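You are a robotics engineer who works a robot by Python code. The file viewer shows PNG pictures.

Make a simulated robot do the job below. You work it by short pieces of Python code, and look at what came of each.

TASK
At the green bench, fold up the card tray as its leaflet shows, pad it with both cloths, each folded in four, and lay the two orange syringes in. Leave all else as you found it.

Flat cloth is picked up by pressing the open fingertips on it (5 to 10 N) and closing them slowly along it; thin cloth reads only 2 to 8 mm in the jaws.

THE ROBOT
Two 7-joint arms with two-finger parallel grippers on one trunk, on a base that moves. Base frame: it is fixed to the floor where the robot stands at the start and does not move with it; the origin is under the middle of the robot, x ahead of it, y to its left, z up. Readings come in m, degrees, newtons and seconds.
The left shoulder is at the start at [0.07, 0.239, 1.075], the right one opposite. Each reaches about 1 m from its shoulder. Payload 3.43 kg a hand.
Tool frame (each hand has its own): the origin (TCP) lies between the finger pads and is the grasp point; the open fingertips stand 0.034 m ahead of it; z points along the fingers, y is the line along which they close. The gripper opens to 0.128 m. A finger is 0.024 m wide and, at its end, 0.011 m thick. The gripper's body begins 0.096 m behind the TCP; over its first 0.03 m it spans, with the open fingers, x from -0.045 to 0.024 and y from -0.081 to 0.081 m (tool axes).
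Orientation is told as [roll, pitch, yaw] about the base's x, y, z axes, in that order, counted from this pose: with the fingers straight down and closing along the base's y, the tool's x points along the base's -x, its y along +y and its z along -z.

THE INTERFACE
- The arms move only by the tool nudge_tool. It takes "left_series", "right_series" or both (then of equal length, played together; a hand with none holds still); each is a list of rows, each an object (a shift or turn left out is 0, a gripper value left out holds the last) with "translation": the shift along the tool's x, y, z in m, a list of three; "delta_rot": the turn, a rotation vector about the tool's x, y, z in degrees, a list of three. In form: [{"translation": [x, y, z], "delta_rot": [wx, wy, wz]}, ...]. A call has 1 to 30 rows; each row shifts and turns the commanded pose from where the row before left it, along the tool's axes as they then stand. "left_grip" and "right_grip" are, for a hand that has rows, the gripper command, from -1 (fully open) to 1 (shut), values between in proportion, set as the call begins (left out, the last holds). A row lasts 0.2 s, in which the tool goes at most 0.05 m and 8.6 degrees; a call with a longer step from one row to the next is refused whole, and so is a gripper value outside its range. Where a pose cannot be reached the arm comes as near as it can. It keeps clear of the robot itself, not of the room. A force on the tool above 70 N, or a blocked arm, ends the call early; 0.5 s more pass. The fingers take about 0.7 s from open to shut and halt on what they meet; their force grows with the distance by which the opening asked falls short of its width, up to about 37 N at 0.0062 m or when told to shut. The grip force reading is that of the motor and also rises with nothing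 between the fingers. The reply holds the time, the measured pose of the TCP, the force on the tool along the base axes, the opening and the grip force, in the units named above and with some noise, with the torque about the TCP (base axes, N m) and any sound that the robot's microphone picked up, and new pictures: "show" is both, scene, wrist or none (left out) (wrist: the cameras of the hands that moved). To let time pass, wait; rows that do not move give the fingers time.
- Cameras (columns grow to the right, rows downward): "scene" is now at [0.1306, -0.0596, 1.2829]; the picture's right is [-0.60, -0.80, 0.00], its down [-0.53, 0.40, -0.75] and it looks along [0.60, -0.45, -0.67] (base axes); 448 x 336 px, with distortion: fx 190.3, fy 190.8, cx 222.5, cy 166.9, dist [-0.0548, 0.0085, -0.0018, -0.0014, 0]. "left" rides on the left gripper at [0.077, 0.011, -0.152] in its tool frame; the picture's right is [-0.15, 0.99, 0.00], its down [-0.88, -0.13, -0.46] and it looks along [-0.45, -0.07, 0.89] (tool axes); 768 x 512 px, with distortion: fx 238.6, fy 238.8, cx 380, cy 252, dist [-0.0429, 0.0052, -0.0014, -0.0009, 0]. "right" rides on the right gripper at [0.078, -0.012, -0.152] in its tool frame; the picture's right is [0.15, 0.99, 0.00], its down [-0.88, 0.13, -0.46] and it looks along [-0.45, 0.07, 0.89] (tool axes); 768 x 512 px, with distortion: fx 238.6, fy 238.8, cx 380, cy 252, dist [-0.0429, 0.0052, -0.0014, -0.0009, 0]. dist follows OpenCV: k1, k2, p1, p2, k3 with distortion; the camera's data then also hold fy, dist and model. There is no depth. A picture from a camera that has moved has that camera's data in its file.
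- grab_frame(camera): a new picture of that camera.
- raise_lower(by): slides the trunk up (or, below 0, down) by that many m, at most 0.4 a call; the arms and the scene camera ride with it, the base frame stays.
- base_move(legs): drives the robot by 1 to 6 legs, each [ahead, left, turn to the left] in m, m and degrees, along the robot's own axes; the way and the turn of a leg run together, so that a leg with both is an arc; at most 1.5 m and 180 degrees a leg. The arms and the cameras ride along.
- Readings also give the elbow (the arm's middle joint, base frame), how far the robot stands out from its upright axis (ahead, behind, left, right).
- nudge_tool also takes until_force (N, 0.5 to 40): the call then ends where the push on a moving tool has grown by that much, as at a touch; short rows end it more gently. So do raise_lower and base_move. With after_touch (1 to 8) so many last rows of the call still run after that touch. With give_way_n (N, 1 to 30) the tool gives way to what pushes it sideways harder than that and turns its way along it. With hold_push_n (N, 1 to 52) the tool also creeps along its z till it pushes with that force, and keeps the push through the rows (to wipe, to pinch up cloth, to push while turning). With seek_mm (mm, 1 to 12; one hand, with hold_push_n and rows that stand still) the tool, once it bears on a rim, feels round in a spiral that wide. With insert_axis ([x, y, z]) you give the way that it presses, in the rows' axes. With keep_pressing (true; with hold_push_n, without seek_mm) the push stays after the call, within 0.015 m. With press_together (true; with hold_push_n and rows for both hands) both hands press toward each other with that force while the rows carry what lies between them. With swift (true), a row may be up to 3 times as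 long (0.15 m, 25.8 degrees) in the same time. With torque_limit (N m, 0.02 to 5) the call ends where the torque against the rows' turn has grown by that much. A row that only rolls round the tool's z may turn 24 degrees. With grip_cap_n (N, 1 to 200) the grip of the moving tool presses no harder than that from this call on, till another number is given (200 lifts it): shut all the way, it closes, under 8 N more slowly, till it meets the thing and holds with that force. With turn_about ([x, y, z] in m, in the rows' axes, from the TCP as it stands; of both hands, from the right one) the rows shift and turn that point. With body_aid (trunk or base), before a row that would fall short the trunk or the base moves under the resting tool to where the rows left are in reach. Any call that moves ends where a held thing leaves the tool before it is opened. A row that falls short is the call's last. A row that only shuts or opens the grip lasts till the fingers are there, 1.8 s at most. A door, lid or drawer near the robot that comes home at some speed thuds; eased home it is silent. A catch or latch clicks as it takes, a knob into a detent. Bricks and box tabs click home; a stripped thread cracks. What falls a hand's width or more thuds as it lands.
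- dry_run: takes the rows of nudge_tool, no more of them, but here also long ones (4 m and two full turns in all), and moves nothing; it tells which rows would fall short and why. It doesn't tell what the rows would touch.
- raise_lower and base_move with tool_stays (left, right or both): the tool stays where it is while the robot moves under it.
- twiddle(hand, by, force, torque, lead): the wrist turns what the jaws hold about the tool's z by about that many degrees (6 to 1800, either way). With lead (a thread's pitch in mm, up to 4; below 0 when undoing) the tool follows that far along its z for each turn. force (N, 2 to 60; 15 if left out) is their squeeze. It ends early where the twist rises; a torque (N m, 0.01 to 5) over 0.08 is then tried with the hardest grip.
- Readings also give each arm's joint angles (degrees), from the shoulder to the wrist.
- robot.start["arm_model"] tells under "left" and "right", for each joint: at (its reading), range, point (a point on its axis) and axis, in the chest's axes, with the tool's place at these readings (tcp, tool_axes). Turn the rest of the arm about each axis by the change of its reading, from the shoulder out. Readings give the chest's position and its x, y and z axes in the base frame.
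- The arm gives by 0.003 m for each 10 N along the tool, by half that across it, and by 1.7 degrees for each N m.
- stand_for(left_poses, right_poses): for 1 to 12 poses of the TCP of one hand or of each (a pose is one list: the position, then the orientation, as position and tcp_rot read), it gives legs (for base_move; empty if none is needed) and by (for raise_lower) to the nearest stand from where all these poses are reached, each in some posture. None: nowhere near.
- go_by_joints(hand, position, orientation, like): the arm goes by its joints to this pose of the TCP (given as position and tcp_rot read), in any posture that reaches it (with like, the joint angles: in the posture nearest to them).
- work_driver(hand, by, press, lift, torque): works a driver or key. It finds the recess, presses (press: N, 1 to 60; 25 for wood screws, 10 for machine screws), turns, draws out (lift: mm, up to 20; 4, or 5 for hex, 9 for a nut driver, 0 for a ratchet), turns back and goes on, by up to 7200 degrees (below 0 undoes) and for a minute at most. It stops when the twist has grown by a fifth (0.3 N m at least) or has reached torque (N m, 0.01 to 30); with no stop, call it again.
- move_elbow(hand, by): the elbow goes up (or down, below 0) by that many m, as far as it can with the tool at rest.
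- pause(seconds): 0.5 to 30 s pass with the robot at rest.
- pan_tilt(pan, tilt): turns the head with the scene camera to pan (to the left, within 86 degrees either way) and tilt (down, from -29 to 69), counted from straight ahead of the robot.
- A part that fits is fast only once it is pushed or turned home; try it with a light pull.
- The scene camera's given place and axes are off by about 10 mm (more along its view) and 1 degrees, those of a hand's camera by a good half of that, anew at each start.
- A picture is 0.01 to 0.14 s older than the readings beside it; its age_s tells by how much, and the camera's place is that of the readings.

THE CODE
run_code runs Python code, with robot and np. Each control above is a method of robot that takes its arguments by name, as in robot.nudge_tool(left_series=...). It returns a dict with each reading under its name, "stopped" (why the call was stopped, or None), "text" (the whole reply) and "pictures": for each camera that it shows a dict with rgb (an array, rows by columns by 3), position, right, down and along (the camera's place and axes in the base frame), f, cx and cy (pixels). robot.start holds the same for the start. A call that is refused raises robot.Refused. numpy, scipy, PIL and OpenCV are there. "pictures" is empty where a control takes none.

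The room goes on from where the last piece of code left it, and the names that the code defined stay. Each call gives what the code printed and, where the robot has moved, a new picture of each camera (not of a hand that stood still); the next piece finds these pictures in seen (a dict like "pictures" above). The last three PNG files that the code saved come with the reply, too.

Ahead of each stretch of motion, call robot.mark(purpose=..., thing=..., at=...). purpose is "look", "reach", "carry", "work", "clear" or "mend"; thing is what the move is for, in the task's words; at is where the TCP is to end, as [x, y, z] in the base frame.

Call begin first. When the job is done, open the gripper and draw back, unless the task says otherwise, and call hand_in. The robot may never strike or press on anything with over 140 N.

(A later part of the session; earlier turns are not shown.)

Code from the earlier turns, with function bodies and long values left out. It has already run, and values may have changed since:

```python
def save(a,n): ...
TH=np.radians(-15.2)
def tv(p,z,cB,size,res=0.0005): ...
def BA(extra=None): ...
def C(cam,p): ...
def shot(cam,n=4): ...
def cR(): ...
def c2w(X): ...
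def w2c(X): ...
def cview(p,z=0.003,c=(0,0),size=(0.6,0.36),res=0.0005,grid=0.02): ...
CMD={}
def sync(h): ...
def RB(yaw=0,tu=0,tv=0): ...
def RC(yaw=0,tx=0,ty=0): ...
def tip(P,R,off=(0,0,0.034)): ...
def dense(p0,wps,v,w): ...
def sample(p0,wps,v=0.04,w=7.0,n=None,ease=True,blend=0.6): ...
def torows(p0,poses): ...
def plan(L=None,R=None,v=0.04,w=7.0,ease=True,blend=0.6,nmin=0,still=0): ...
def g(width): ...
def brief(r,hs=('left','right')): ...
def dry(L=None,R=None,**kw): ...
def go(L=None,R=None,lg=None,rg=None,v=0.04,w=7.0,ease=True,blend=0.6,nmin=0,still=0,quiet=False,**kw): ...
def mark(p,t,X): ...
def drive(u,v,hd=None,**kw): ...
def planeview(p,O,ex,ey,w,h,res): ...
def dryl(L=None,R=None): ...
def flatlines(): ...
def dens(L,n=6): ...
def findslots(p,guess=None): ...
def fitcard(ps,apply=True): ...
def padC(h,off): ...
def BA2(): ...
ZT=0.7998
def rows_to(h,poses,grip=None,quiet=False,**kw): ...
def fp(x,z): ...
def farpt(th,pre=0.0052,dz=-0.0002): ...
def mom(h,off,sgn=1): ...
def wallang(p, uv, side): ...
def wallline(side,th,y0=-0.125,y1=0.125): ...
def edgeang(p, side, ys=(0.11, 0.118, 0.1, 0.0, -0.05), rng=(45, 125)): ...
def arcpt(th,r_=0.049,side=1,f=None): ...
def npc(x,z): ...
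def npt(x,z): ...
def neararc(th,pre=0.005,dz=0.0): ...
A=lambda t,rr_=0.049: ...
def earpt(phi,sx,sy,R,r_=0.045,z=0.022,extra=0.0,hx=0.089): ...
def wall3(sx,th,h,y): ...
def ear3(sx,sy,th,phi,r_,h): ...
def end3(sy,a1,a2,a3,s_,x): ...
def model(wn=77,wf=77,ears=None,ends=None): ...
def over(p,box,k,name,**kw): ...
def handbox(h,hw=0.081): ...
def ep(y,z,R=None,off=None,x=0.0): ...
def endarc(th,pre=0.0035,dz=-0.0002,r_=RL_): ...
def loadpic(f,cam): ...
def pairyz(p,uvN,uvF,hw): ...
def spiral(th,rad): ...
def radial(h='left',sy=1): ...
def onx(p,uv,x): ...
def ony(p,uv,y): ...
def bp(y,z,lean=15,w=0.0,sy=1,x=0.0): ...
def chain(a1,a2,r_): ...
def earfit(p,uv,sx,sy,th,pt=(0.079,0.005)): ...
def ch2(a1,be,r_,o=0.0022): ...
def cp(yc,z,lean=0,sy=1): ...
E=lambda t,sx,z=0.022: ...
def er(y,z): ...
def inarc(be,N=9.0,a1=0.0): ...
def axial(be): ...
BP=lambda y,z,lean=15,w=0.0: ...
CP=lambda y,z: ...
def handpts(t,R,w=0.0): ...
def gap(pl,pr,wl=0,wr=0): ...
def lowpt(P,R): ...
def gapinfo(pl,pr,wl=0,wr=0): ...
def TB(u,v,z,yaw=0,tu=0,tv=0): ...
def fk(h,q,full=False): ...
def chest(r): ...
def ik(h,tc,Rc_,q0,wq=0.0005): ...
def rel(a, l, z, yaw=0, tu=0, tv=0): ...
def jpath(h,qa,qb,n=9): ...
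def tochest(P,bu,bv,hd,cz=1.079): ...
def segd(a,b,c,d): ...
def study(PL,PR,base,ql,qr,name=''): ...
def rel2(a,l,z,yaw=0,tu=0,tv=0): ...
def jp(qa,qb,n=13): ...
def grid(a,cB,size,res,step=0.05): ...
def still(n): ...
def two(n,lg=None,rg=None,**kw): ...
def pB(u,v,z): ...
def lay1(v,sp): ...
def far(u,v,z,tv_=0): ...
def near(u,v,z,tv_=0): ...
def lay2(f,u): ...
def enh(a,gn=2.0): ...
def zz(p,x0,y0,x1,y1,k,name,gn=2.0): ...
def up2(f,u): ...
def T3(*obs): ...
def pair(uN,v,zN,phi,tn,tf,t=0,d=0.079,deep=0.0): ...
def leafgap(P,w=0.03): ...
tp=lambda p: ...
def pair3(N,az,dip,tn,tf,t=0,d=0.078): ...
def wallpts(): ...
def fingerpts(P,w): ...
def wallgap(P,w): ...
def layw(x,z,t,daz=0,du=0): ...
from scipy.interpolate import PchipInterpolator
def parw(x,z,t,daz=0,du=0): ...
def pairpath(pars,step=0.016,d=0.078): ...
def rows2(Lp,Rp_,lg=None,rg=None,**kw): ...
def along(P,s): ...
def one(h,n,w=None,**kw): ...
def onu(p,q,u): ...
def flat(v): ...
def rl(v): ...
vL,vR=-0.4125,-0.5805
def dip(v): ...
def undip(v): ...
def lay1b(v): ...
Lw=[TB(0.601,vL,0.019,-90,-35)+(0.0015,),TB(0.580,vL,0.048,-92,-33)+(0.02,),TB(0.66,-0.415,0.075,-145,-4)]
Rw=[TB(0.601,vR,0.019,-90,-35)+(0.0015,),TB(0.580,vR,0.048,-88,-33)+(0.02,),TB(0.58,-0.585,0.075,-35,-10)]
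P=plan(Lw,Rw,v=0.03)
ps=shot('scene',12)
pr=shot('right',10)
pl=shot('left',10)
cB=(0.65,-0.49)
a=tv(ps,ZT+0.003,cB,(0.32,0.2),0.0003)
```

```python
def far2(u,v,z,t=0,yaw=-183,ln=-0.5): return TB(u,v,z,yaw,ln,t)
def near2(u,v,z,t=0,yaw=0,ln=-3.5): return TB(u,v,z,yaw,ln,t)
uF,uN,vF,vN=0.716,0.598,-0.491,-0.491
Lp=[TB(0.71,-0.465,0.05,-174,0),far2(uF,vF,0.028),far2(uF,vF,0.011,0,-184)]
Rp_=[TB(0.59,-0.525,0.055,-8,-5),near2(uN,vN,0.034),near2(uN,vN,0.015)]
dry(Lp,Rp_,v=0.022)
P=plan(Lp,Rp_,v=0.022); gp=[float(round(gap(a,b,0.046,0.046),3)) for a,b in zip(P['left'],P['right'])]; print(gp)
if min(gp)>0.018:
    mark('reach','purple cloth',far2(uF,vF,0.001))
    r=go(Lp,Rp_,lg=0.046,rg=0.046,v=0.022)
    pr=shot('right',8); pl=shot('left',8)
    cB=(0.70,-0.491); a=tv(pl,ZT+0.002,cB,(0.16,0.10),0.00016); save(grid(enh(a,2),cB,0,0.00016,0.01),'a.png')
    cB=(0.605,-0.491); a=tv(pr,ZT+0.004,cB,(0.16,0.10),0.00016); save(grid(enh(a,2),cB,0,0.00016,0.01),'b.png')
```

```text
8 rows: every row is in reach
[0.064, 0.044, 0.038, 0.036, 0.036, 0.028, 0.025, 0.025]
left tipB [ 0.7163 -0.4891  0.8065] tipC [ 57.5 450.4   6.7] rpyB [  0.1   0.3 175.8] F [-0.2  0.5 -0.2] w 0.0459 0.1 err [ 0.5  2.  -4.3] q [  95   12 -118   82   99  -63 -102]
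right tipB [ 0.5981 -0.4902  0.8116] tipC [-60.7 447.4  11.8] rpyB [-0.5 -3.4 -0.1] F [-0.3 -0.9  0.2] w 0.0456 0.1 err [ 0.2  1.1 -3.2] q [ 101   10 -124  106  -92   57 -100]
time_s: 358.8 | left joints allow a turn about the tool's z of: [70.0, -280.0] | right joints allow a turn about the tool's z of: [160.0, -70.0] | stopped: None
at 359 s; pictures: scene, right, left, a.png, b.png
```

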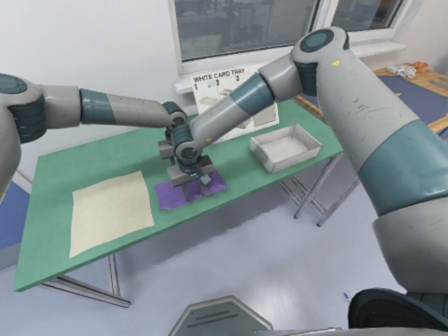

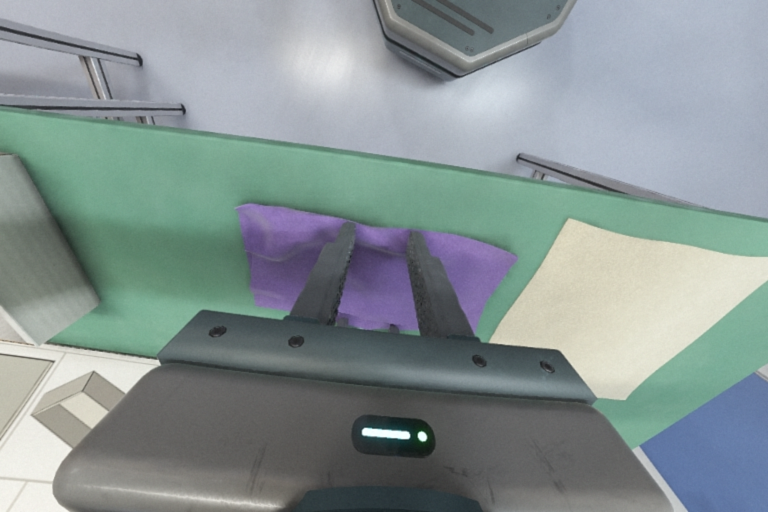

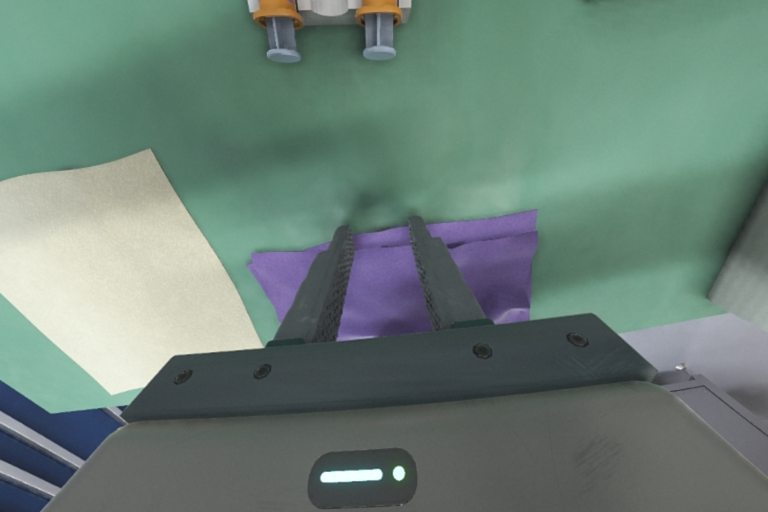

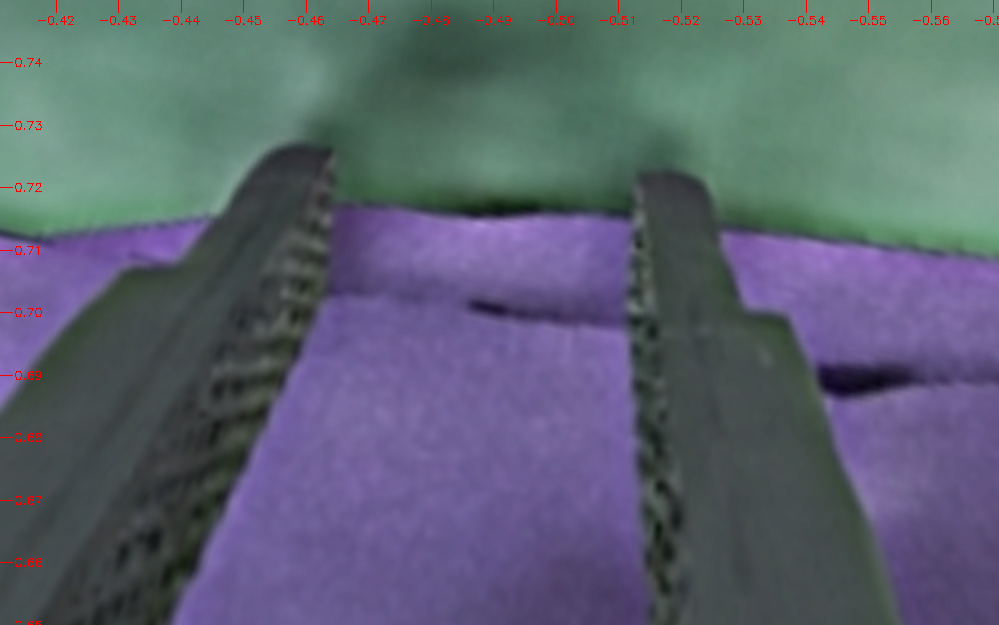

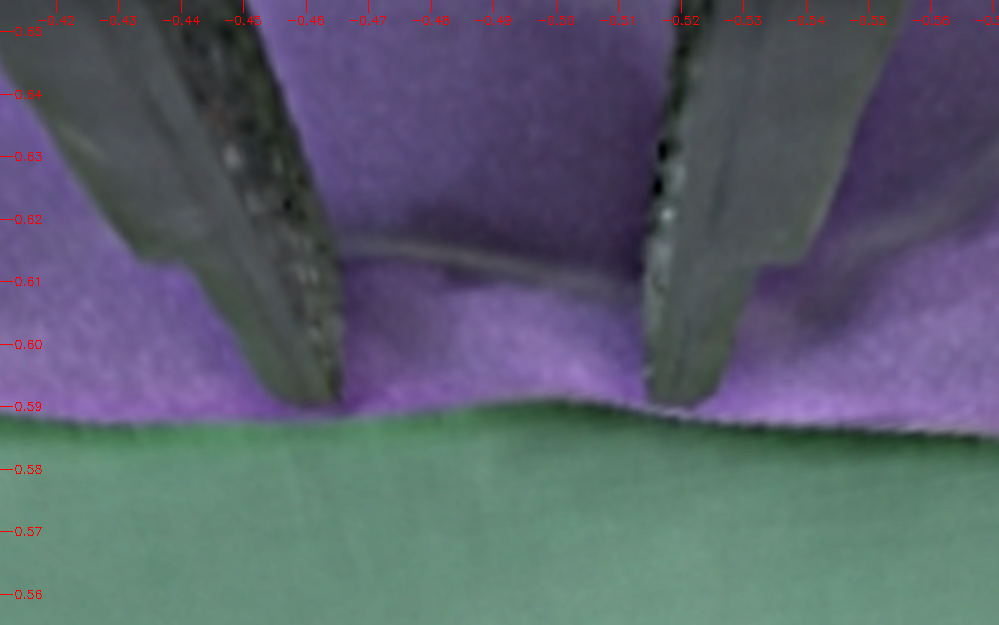

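```python
r=two(8,hold_push_n=8)
r=two(10,lg=0,rg=0,hold_push_n=8,grip_cap_n=26)
pr=shot('right',6); pl=shot('left',6)
zz(pl,230,170,550,345,3,'a.png',1.8); zz(pr,230,170,550,345,3,'b.png',1.8); zz(pl,340,195,420,275,10,'c.png',1.8)
```

```text
left tipB [ 0.717  -0.4889  0.8008] tipC [ 58.2 450.6   1. ] rpyB [  0.1   0.3 175.9] F [-0.7  1.4  9.4] w 0.0459 0.1 err [0. 0. 0.] q [  94   12 -118   81   98  -63 -102]
right tipB [ 0.5986 -0.49    0.8018] tipC [-60.2 447.7   2. ] rpyB [-0.2 -3.4 -0.1] F [-0.1 -0.8  8. ] w 0.0456 0.0 err [0. 0. 0.] q [  99   10 -124  105  -93   56 -101]
time_s: 360.6 | left joints allow a turn about the tool's z of: [70.0, -280.0] | right joints allow a turn about the tool's z of: [170.0, -70.0] | stopped: None
left tipB [ 0.7166 -0.4895  0.8008] tipC [ 57.7 450.    1. ] rpyB [  0.    0.3 176. ] F [-0.9  1.4  8.3] w 0.0021 23.0 err [0. 0. 0.] q [  94   11 -118   81   98  -63 -102]
right tipB [ 0.5995 -0.4907  0.8018] tipC [-59.3 447.    2. ] rpyB [-0.2 -3.5 -0.1] F [ 1.4 -1.3  8.7] w 0.0021 22.4 err [0. 0. 0.] q [  99   10 -124  105  -93   56 -101]
time_s: 364.2 | left joints allow a turn about the tool's z of: [70.0, -280.0] | right joints allow a turn about the tool's z of: [170.0, -70.0] | stopped: None
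at 364 s; pictures: scene, right, left, a.png, b.png, c.png
```

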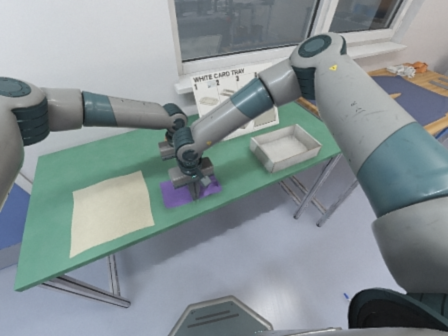

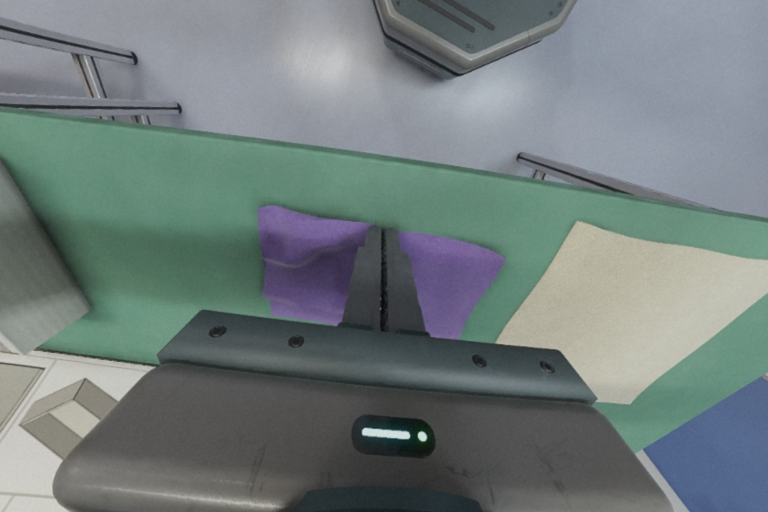

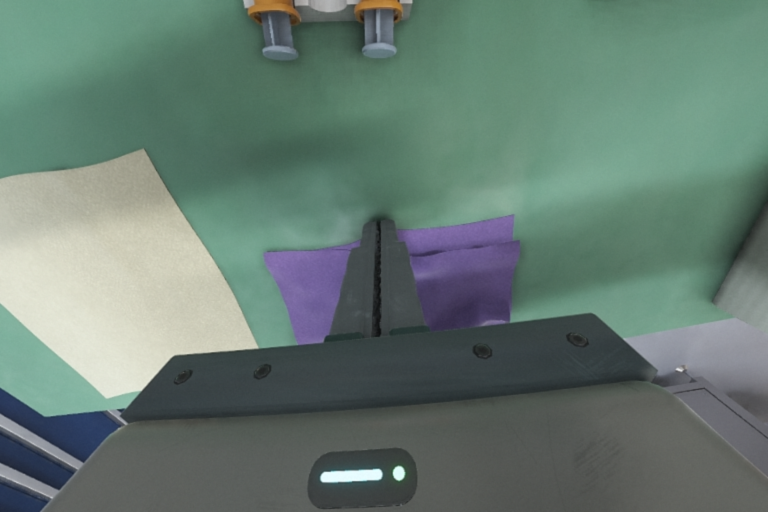

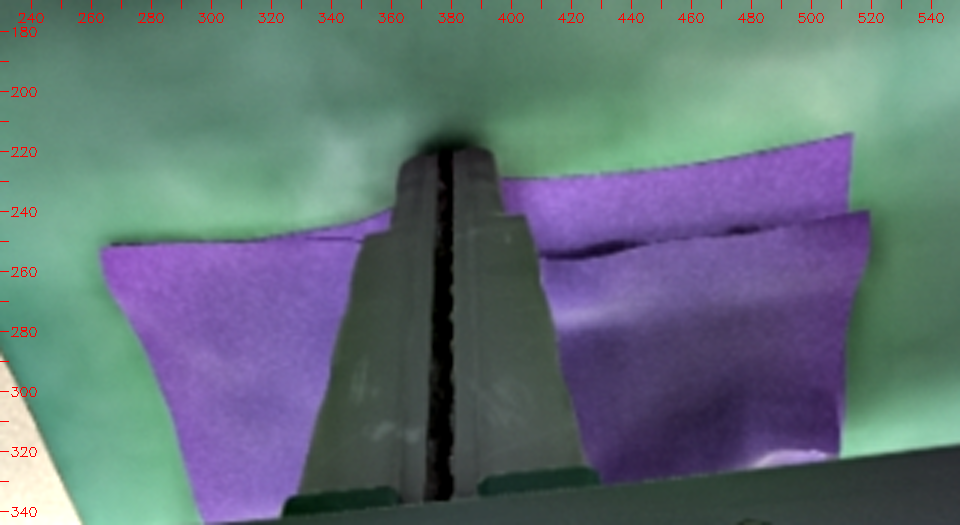

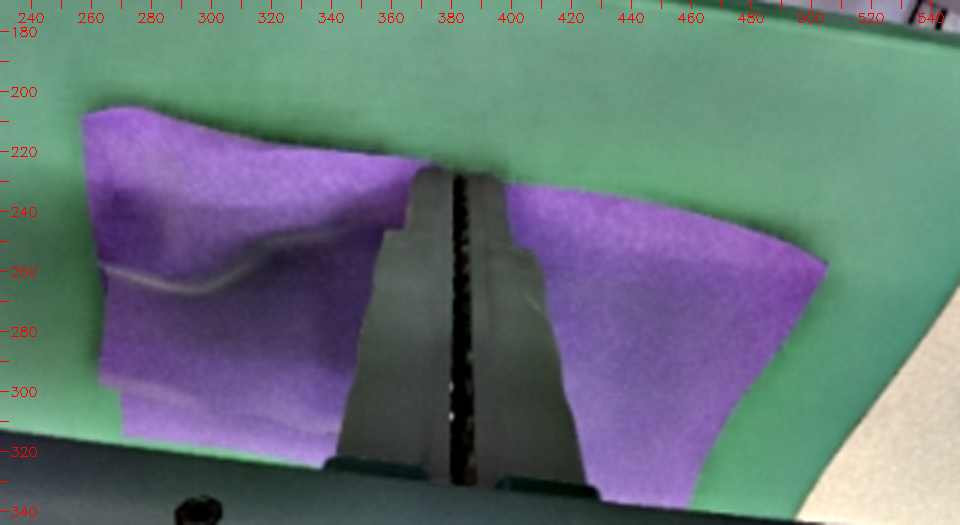

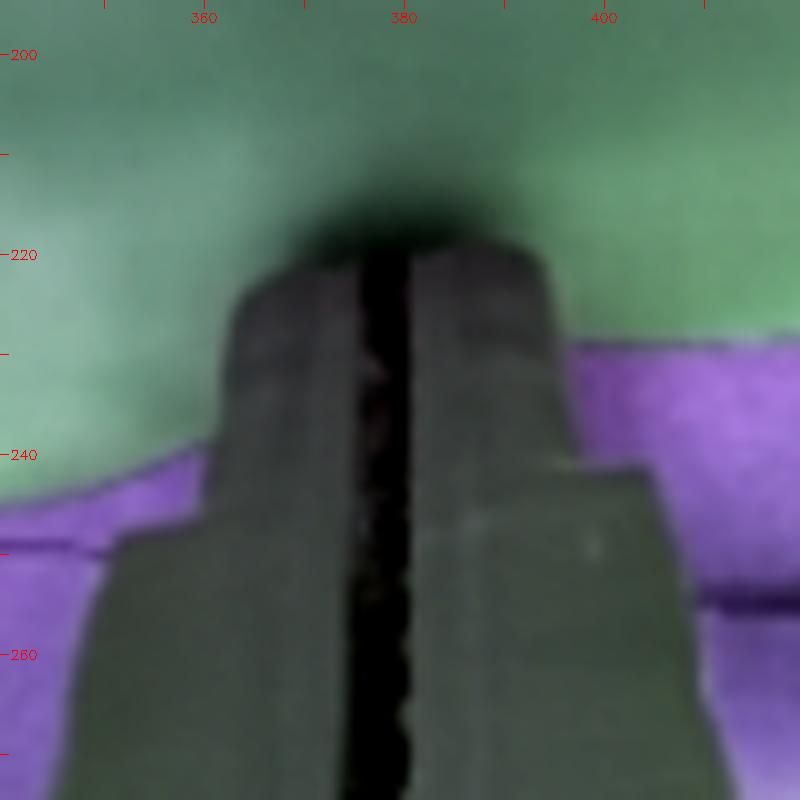

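```python
uF,uN,vF,vN=0.7166,0.5995,-0.4895,-0.4907
mark('work','purple cloth',far2(0.7166,-0.49,0.205))
r=go([far2(uF,vF,0.012,0,-184)+(0.005,),far2(uF-0.0005,-0.49,0.205,0,-181)],[near2(uN,vN,0.013)+(0.005,),near2(uN,-0.49,0.205)],v=0.022)
ps=shot('scene',10); pr=shot('right',6); pl=shot('left',6)
zz(pl,310,150,450,320,6,'a.png',1.5); zz(pr,310,150,460,300,6,'b.png',1.5); zz(ps,140,110,240,205,9,'c.png',1.5)
```

```text
left tipB [ 0.7153 -0.4897  1.0009] tipC [ 56.5 449.8 201.1] rpyB [  0.1   0.5 178.9] F [-0.3  0.3 -0.9] w 0.0021 22.2 err [-0.8  0.3 -3.9] q [ 109   14 -110   85  110  -77 -101]
right tipB [ 0.5994 -0.4894  1.0013] tipC [-59.4 448.3 201.5] rpyB [-0.1 -3.2 -0.1] F [-0.2 -0.8 -0.5] w 0.0021 22.8 err [ 0.1  0.6 -3.5] q [ 116   15 -112  108  -72   68 -109]
time_s: 367.8 | left joints allow a turn about the tool's z of: [70.0, -170.0] | right joints allow a turn about the tool's z of: [170.0, -60.0] | stopped: None
at 369 s; pictures: scene, right, left, a.png, b.png, c.png
```

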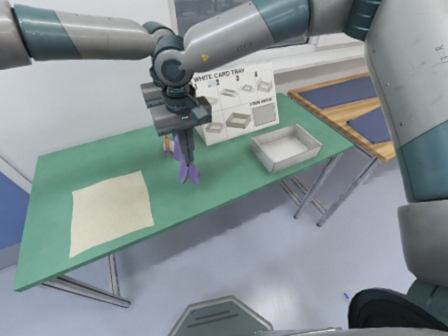

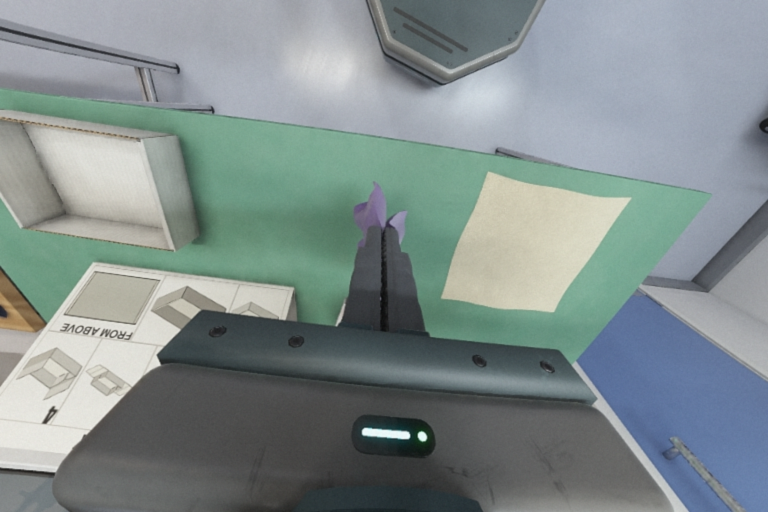

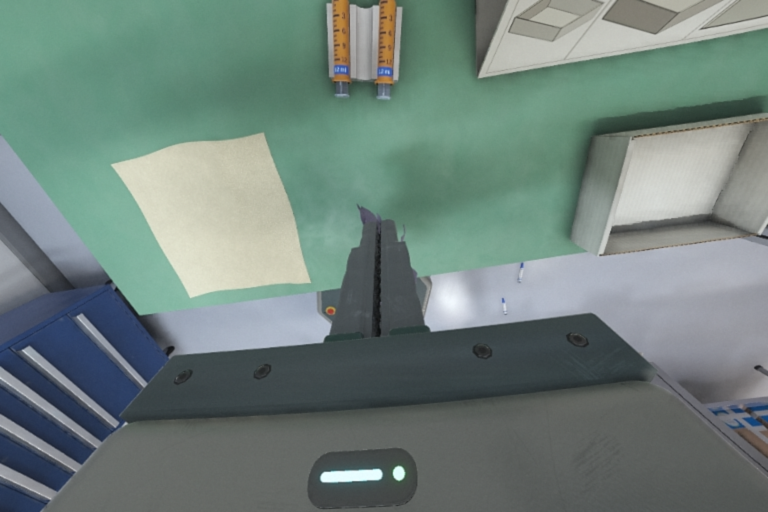

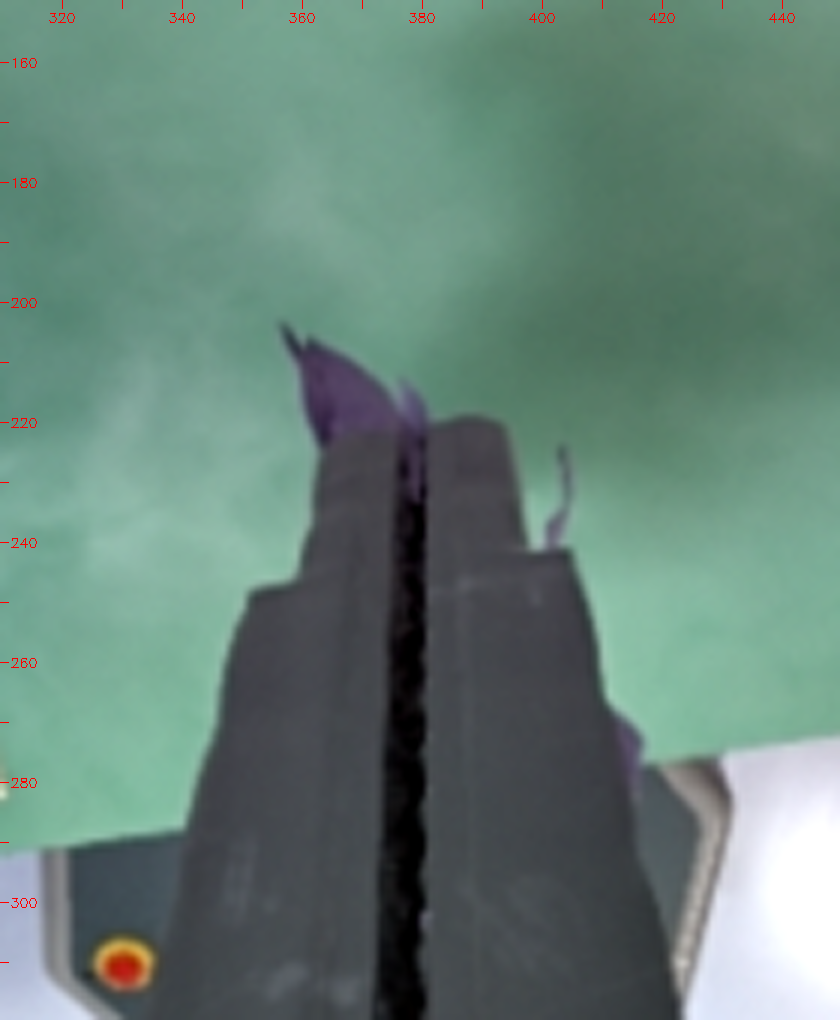

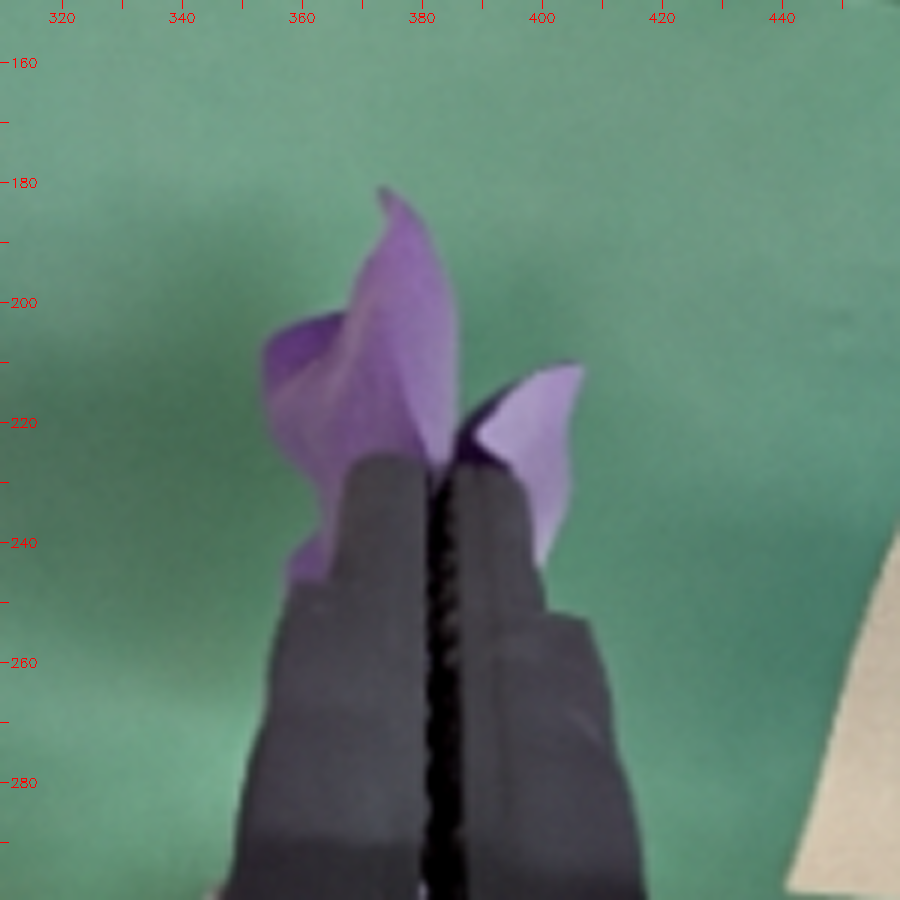

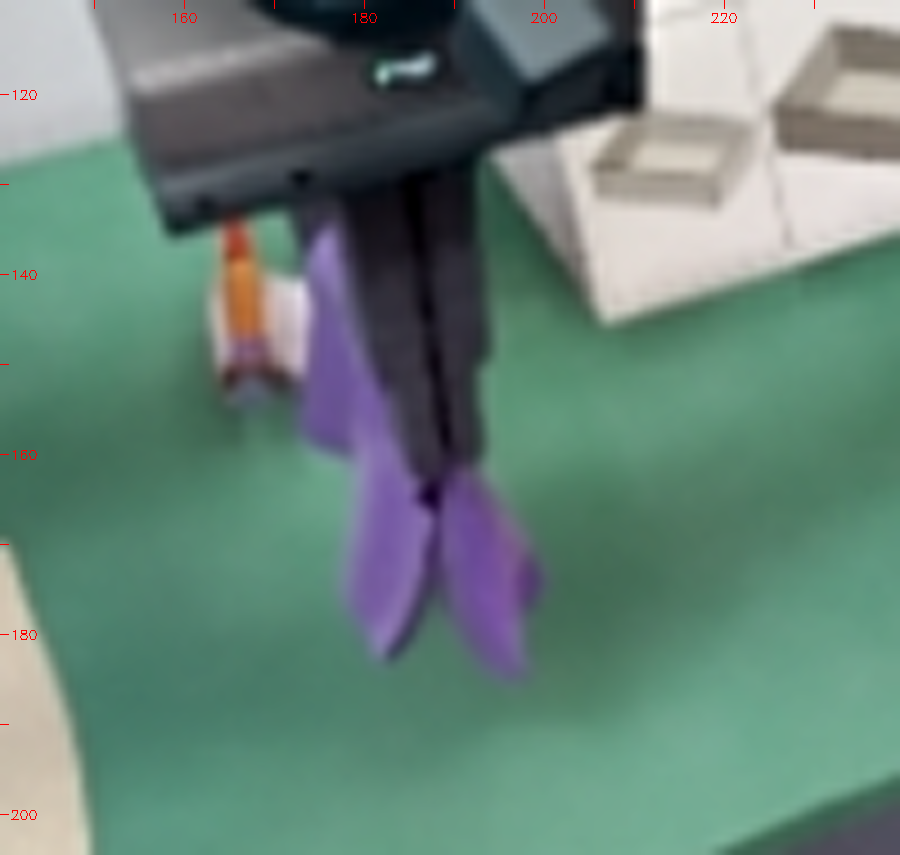

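```python
print('near R',T3((pr,(373,181)),(ps,(197,185))),'near L',T3((pr,(406,211)),(ps,(182.5,183))),'far L',T3((pl,(356.5,204)),(ps,(173.5,158))))
mark('carry','purple cloth',far2(0.713,-1.012,0.018,-20,-181))
r=drive(0.115,-0.768,np.degrees(TH)-15)
ps=shot('scene',10); pr=shot('right',6); pl=shot('left',6)
cB=(0.652,-0.939)
a=tv(pl,ZT+0.065,cB,(0.32,0.24),0.0004); save(grid(a,cB,0.4,0.0004,0.02),'a.png')
a=tv(pr,ZT+0.065,cB,(0.32,0.24),0.0004); save(grid(a,cB,0.4,0.0004,0.02),'b.png')
```

```text
near R (array([ 0.5783, -0.5017,  0.0943]), [2.3, 0.8]) near L (array([ 0.6083, -0.4583,  0.0941]), [0.9, 0.4]) far L (array([ 0.7167, -0.4633,  0.1083]), [0.6, 0.2])
base [ 0.118  -0.7592  0.    ] -29.4
left tipB [ 0.7549 -0.8974  1.0018] tipC [102.4  42.8 202. ] rpyB [  0.2   0.6 179.5] F [ 1.3  0.7 -0.4] w 0.0021 22.5 err [0. 0. 0.] q [ 109   14 -110   85  110  -77 -101]
right tipB [ 0.6392 -0.8979  1.0018] tipC [-13.3  40.4 202. ] rpyB [-0.2 -3.2  0.5] F [-0.  -0.7 -0.2] w 0.0021 22.9 err [0. 0. 0.] q [ 116   15 -112  108  -72   68 -109]
time_s: 371.4 | stopped: None
at 373 s; pictures: scene, right, left, a.png, b.png
```

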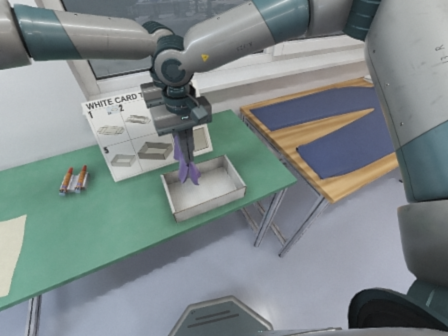

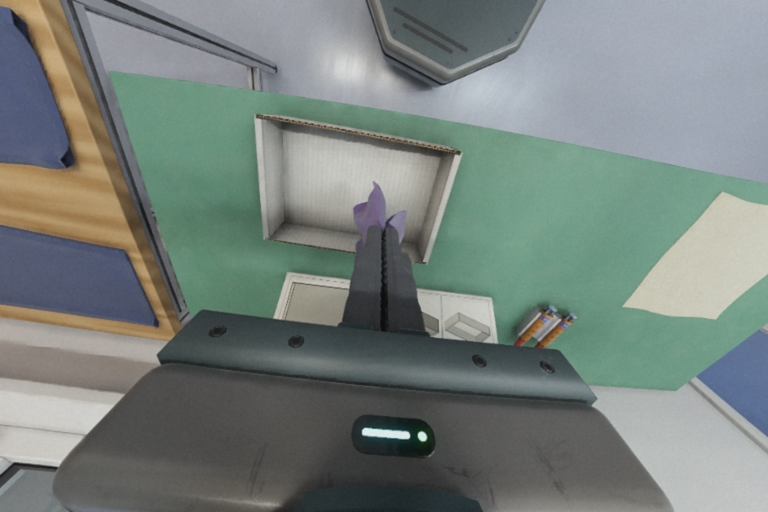

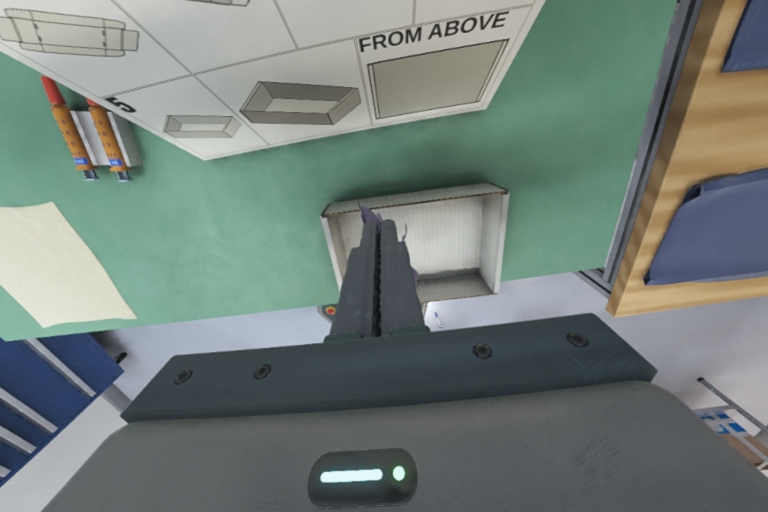

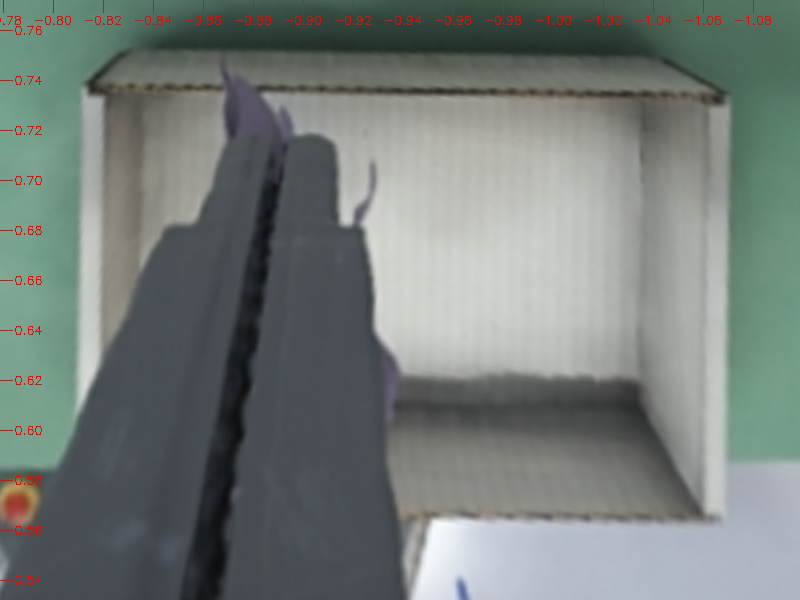

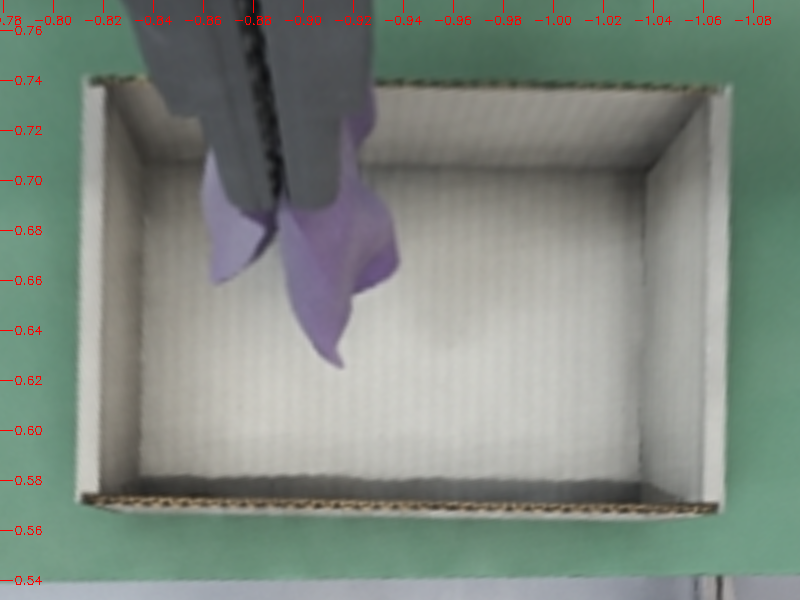

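```python
def sq(uN,v,z,t,sep=0.116,az=-1.0):
    a=np.radians(az); return far2(uN+sep*np.cos(a),v+sep*np.sin(a),z,t,-180+az),near2(uN,v,z,t,az)
def sqpath(pars,step=0.015,**kw):
    A=np.array(pars,float); s=np.r_[0,np.cumsum(np.maximum(np.linalg.norm(np.diff(A[:,:3],axis=0),axis=1),np.abs(np.diff(A[:,3]))*step/5))]
    n=int(np.ceil(s[-1]/step))+2; w=np.ones(n); w[0]=w[-1]=0.4; w[1]=w[-2]=0.8; k=np.cumsum(w)/w.sum()*s[-1]
    W=[sq(*q,**kw) for q in PchipInterpolator(s,A)(k)]; return [w[0] for w in W],[w[1] for w in W]
Lp,Rp_=sqpath([(0.639,-0.898,0.202,0),(0.603,-0.875,0.178,-2),(0.600,-0.865,0.13,-6),(0.600,-0.869,0.107,-10),(0.600,-0.896,0.102,-14),(0.5995,-0.935,0.089,-18),(0.599,-0.972,0.064,-20),(0.599,-0.997,0.037,-20),(0.599,-1.010,0.019,-20)],0.015)
print(len(Lp),min(gap(a,b,0.002,0.002) for a,b in zip(Lp,Rp_)),min(leafgap(a) for a in Lp),min(wallgap(a,0.002) for a in Lp),min(wallgap(a,0.002) for a in Rp_),wallgap(Lp[-1],0.02),wallgap(Rp_[-1],0.02))
txt=robot.dry_run(left_series=torows(CMD['left'],Lp),right_series=torows(CMD['right'],Rp_))['text']; print(txt)
if 'every row' in txt:
    mark('carry','purple cloth',Lp[-1])
    r=rows2(Lp,Rp_)
    ps=shot('scene',10); pr=shot('right',6); pl=shot('left',6)
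    zz(pl,240,190,440,350,5,'a.png',1.5); zz(pr,330,170,520,340,5,'b.png',1.5); zz(ps,155,145,255,230,10,'c.png',1.5)
```

```text
22 0.02150668691646165 0.10990352719872014 0.009 0.0144 0.0051 0.0055
every row is in reach
left tipB [ 0.7155 -1.0133  0.8181] tipC [ 64.7 -73.7  18.3] rpyB [-20.4   0.  179.1] F [-0.6  0.8 -2.1] w 0.0018 22.1 err [ 0.6 -1.5 -0.7] q [  88  -18 -117   45  102  -90 -105]
right tipB [ 0.5994 -1.0121  0.8182] tipC [-51.4 -74.4  18.4] rpyB [20.1 -3.3 -1.7] F [ 0.3 -0.6  0.7] w 0.0021 23.0 err [ 0.2 -2.1 -0.6] q [  96   40 -121  114  -88   45 -124]
time_s: 378.6 | left joints allow a turn about the tool's z of: [60.0, -170.0] | right joints allow a turn about the tool's z of: [170.0, -40.0] | stopped: None
at 379 s; pictures: scene, right, left, a.png, b.png, c.png
```

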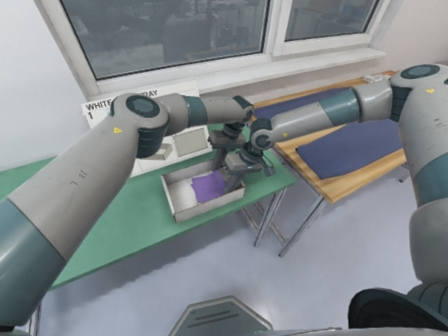

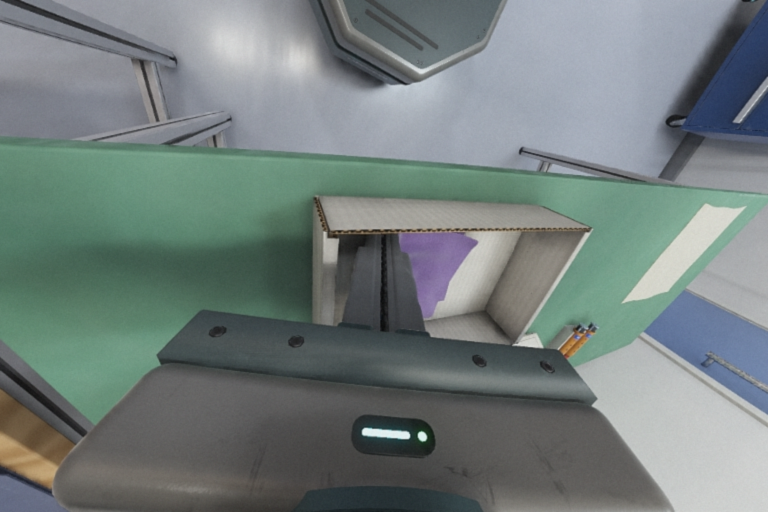

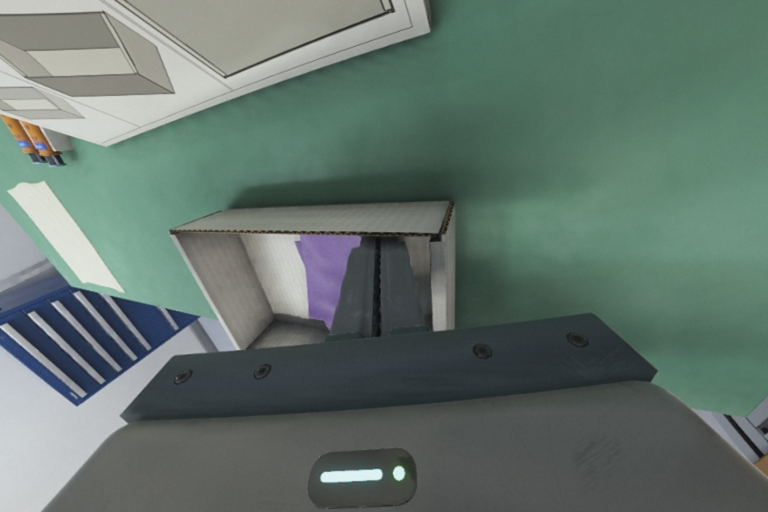

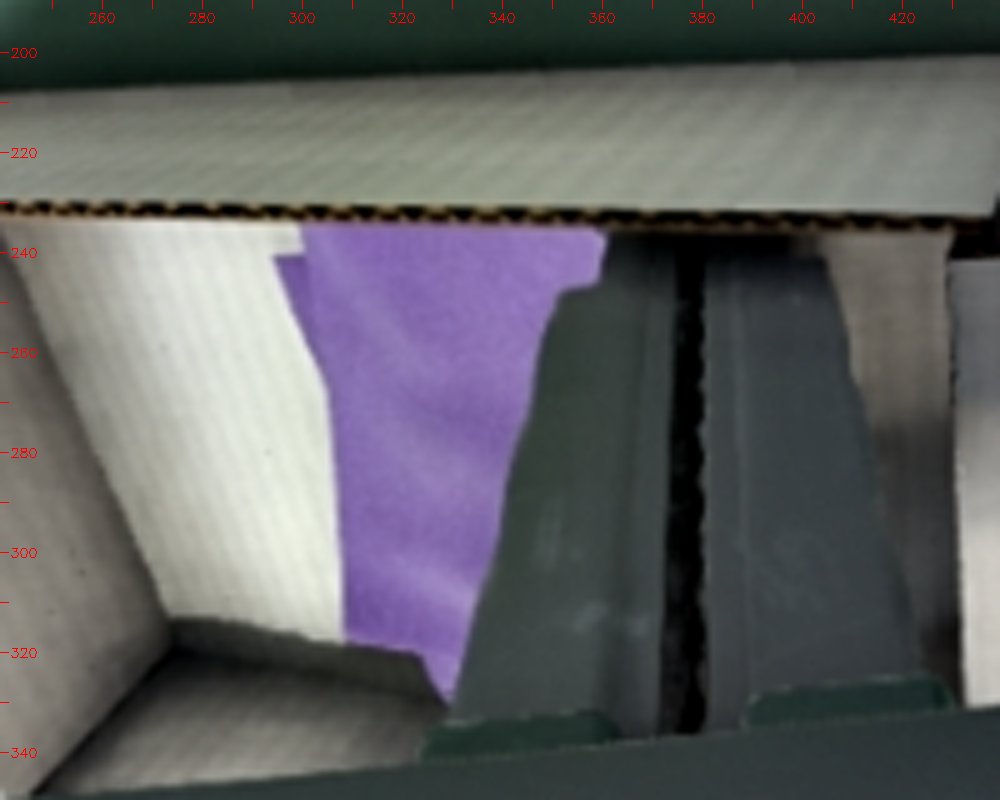

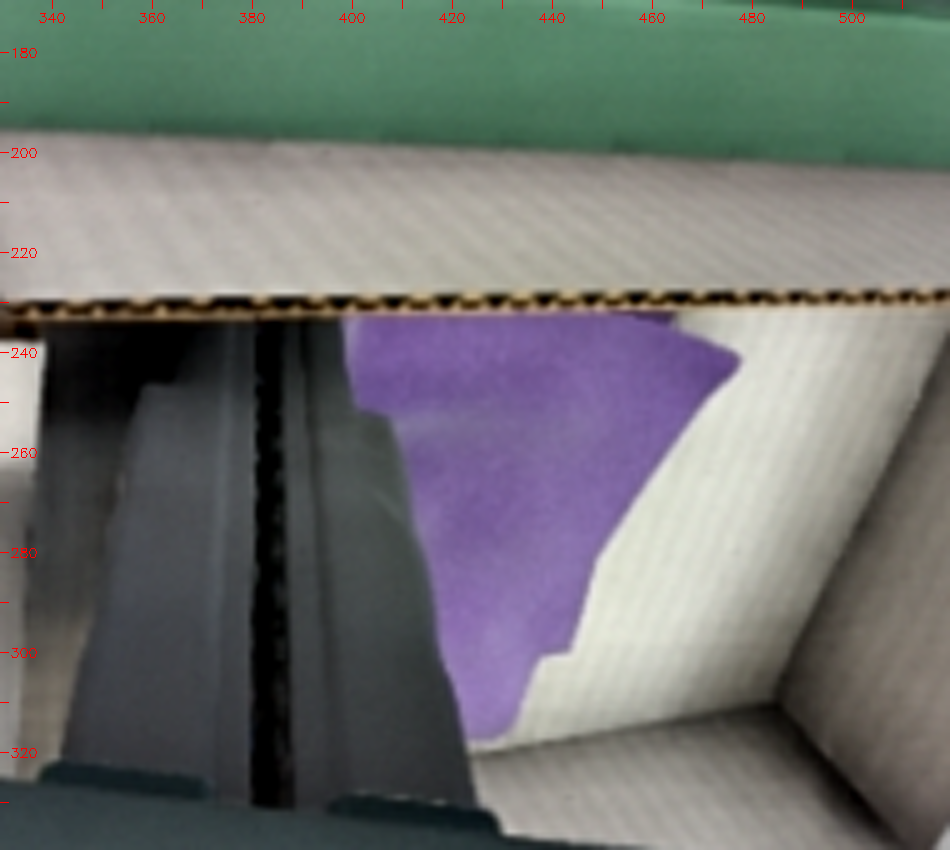

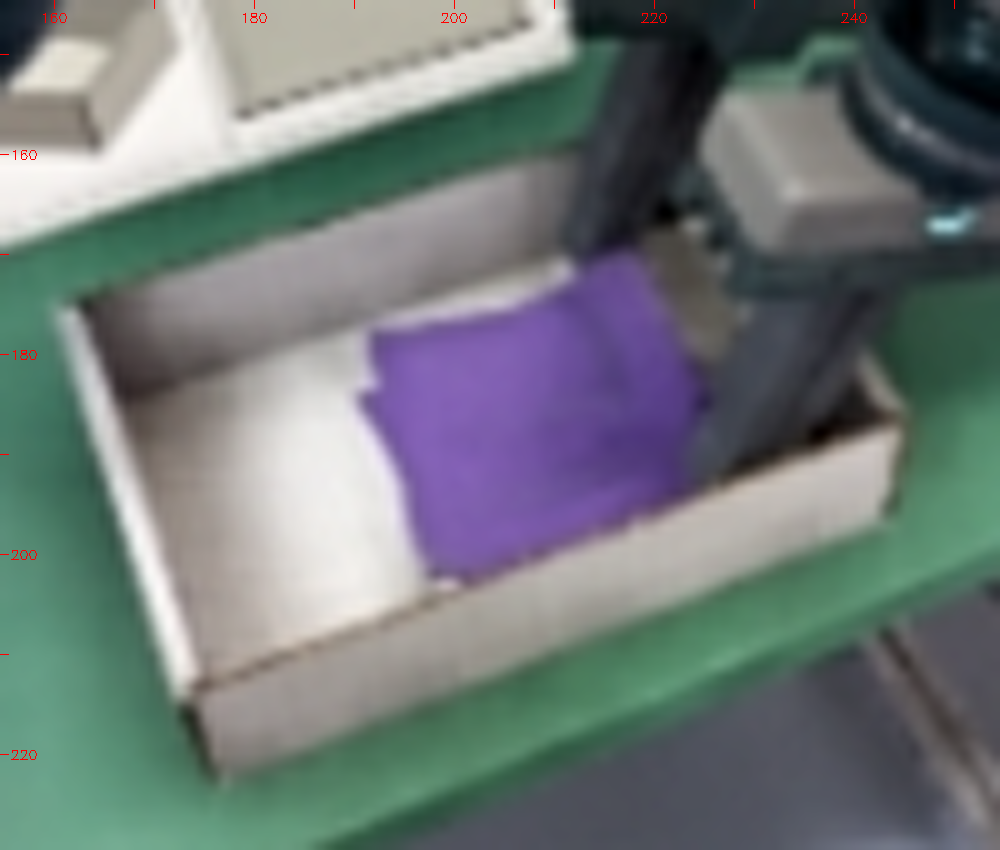

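```python
print('L1',T3((pr,(443.5,300)),(ps,(190.3,184.5)),(pl,(294.5,240.5))),'top',T3((pr,(431,317)),(ps,(191.4,178))),'nearL',T3((pr,(477.5,241.5)),(ps,(197.3,202.3)),(pl,(308.5,317.5))))
L0,R0_=CMD['left'],CMD['right']
Lp=[along(L0,0.003)+(0.0015,),along(L0,0.065)+(0.02,),TB(0.70,-0.98,0.135,-160,0,-5),TB(0.66,-0.86,0.15,-115,0,0)]
Rp_=[along(R0_,0.003)+(0.0015,),along(R0_,0.065)+(0.02,),TB(0.575,-1.06,0.125,-10,-4,-10),TB(0.56,-1.09,0.15,-55,0,0)]
dry(Lp,Rp_,v=0.03)
P=plan(Lp,Rp_,v=0.03)
print([(float(round(gap(a,b,0.018,0.018),3)),wallgap(a,0.018),wallgap(b,0.018)) for a,b in zip(P['left'],P['right'])])
```

```text
L1 (array([ 0.7   , -0.9066,  0.0048]), [0.8, 0.2, 0.5]) top (array([ 0.7254, -0.9201,  0.0082]), [0.3, 0.1]) nearL (array([ 0.6056, -0.9019,  0.0195]), [1.9, 0.5, 1.2])
17 rows: every row is in reach
[(0.022, 0.0061, 0.0064), (0.022, 0.0062, 0.0064), (0.022, 0.0062, 0.0064), (0.023, 0.0091, 0.0089), (0.024, 0.0093, 0.0119), (0.026, 0.0144, 0.0118), (0.032, 0.0289, 0.0188), (0.043, 0.0442, 0.0409), (0.052, 0.0599, 0.0581), (0.056, 0.0714, 0.0638), (0.06, 0.076, 0.0679), (0.068, 0.08, 0.0714), (0.082, 0.0843, 0.0747), (0.099, 0.0889, 0.0778), (0.111, 0.0937, 0.0809), (0.127, 0.0889, 0.0839), (0.128, 0.0876, 0.0855)]
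at 379 s; pictures: scene
```

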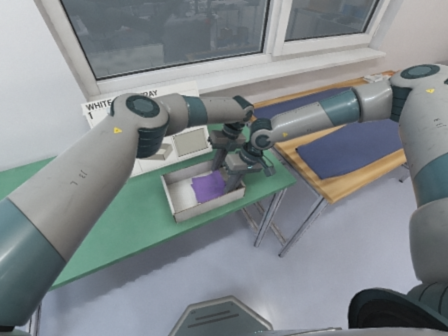

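```python
PLcab=pl
mark('clear','purple cloth',Lp[-1])
r=go(Lp,Rp_,lg=0.018,rg=0.018,v=0.03,grip_cap_n=200)
ps=shot('scene',10); pr=shot('right',6); pl=shot('left',6)
cB=(0.652,-0.939)
a=tv(pr,ZT+0.008,cB,(0.32,0.24),0.0003); save(grid(enh(a,1.6),cB,0.4,0.0003,0.02),'a.png')
a=tv(pl,ZT+0.008,cB,(0.32,0.24),0.0003); save(grid(enh(a,1.6),cB,0.4,0.0003,0.02),'b.png')
zz(ps,150,140,260,235,9,'c.png',1.4)
```

```text
left tipB [ 0.6605 -0.8615  0.9497] tipC [  7.5  77.2 149.9] rpyB [  -0.1    0.  -115.1] F [-0.8  0.3  0.3] w 0.018 0.0 err [ 0.6 -1.5 -0.1] q [ 110   19 -114  107  104  -69  -19]
right tipB [ 0.5603 -1.0918  0.9495] tipC [ -89.2 -154.7  149.7] rpyB [  0.1   0.4 -55.2] F [ 0.2 -0.9 -0.6] w 0.018 0.1 err [ 0.4 -2.1 -0.3] q [ 119   40 -125  122  -79   66  -66]
time_s: 382.9 | left joints allow a turn about the tool's z of: [150.0, -210.0] | right joints allow a turn about the tool's z of: [240.0, -100.0] | stopped: None
at 383 s; pictures: scene, right, left, a.png, b.png, c.png
```

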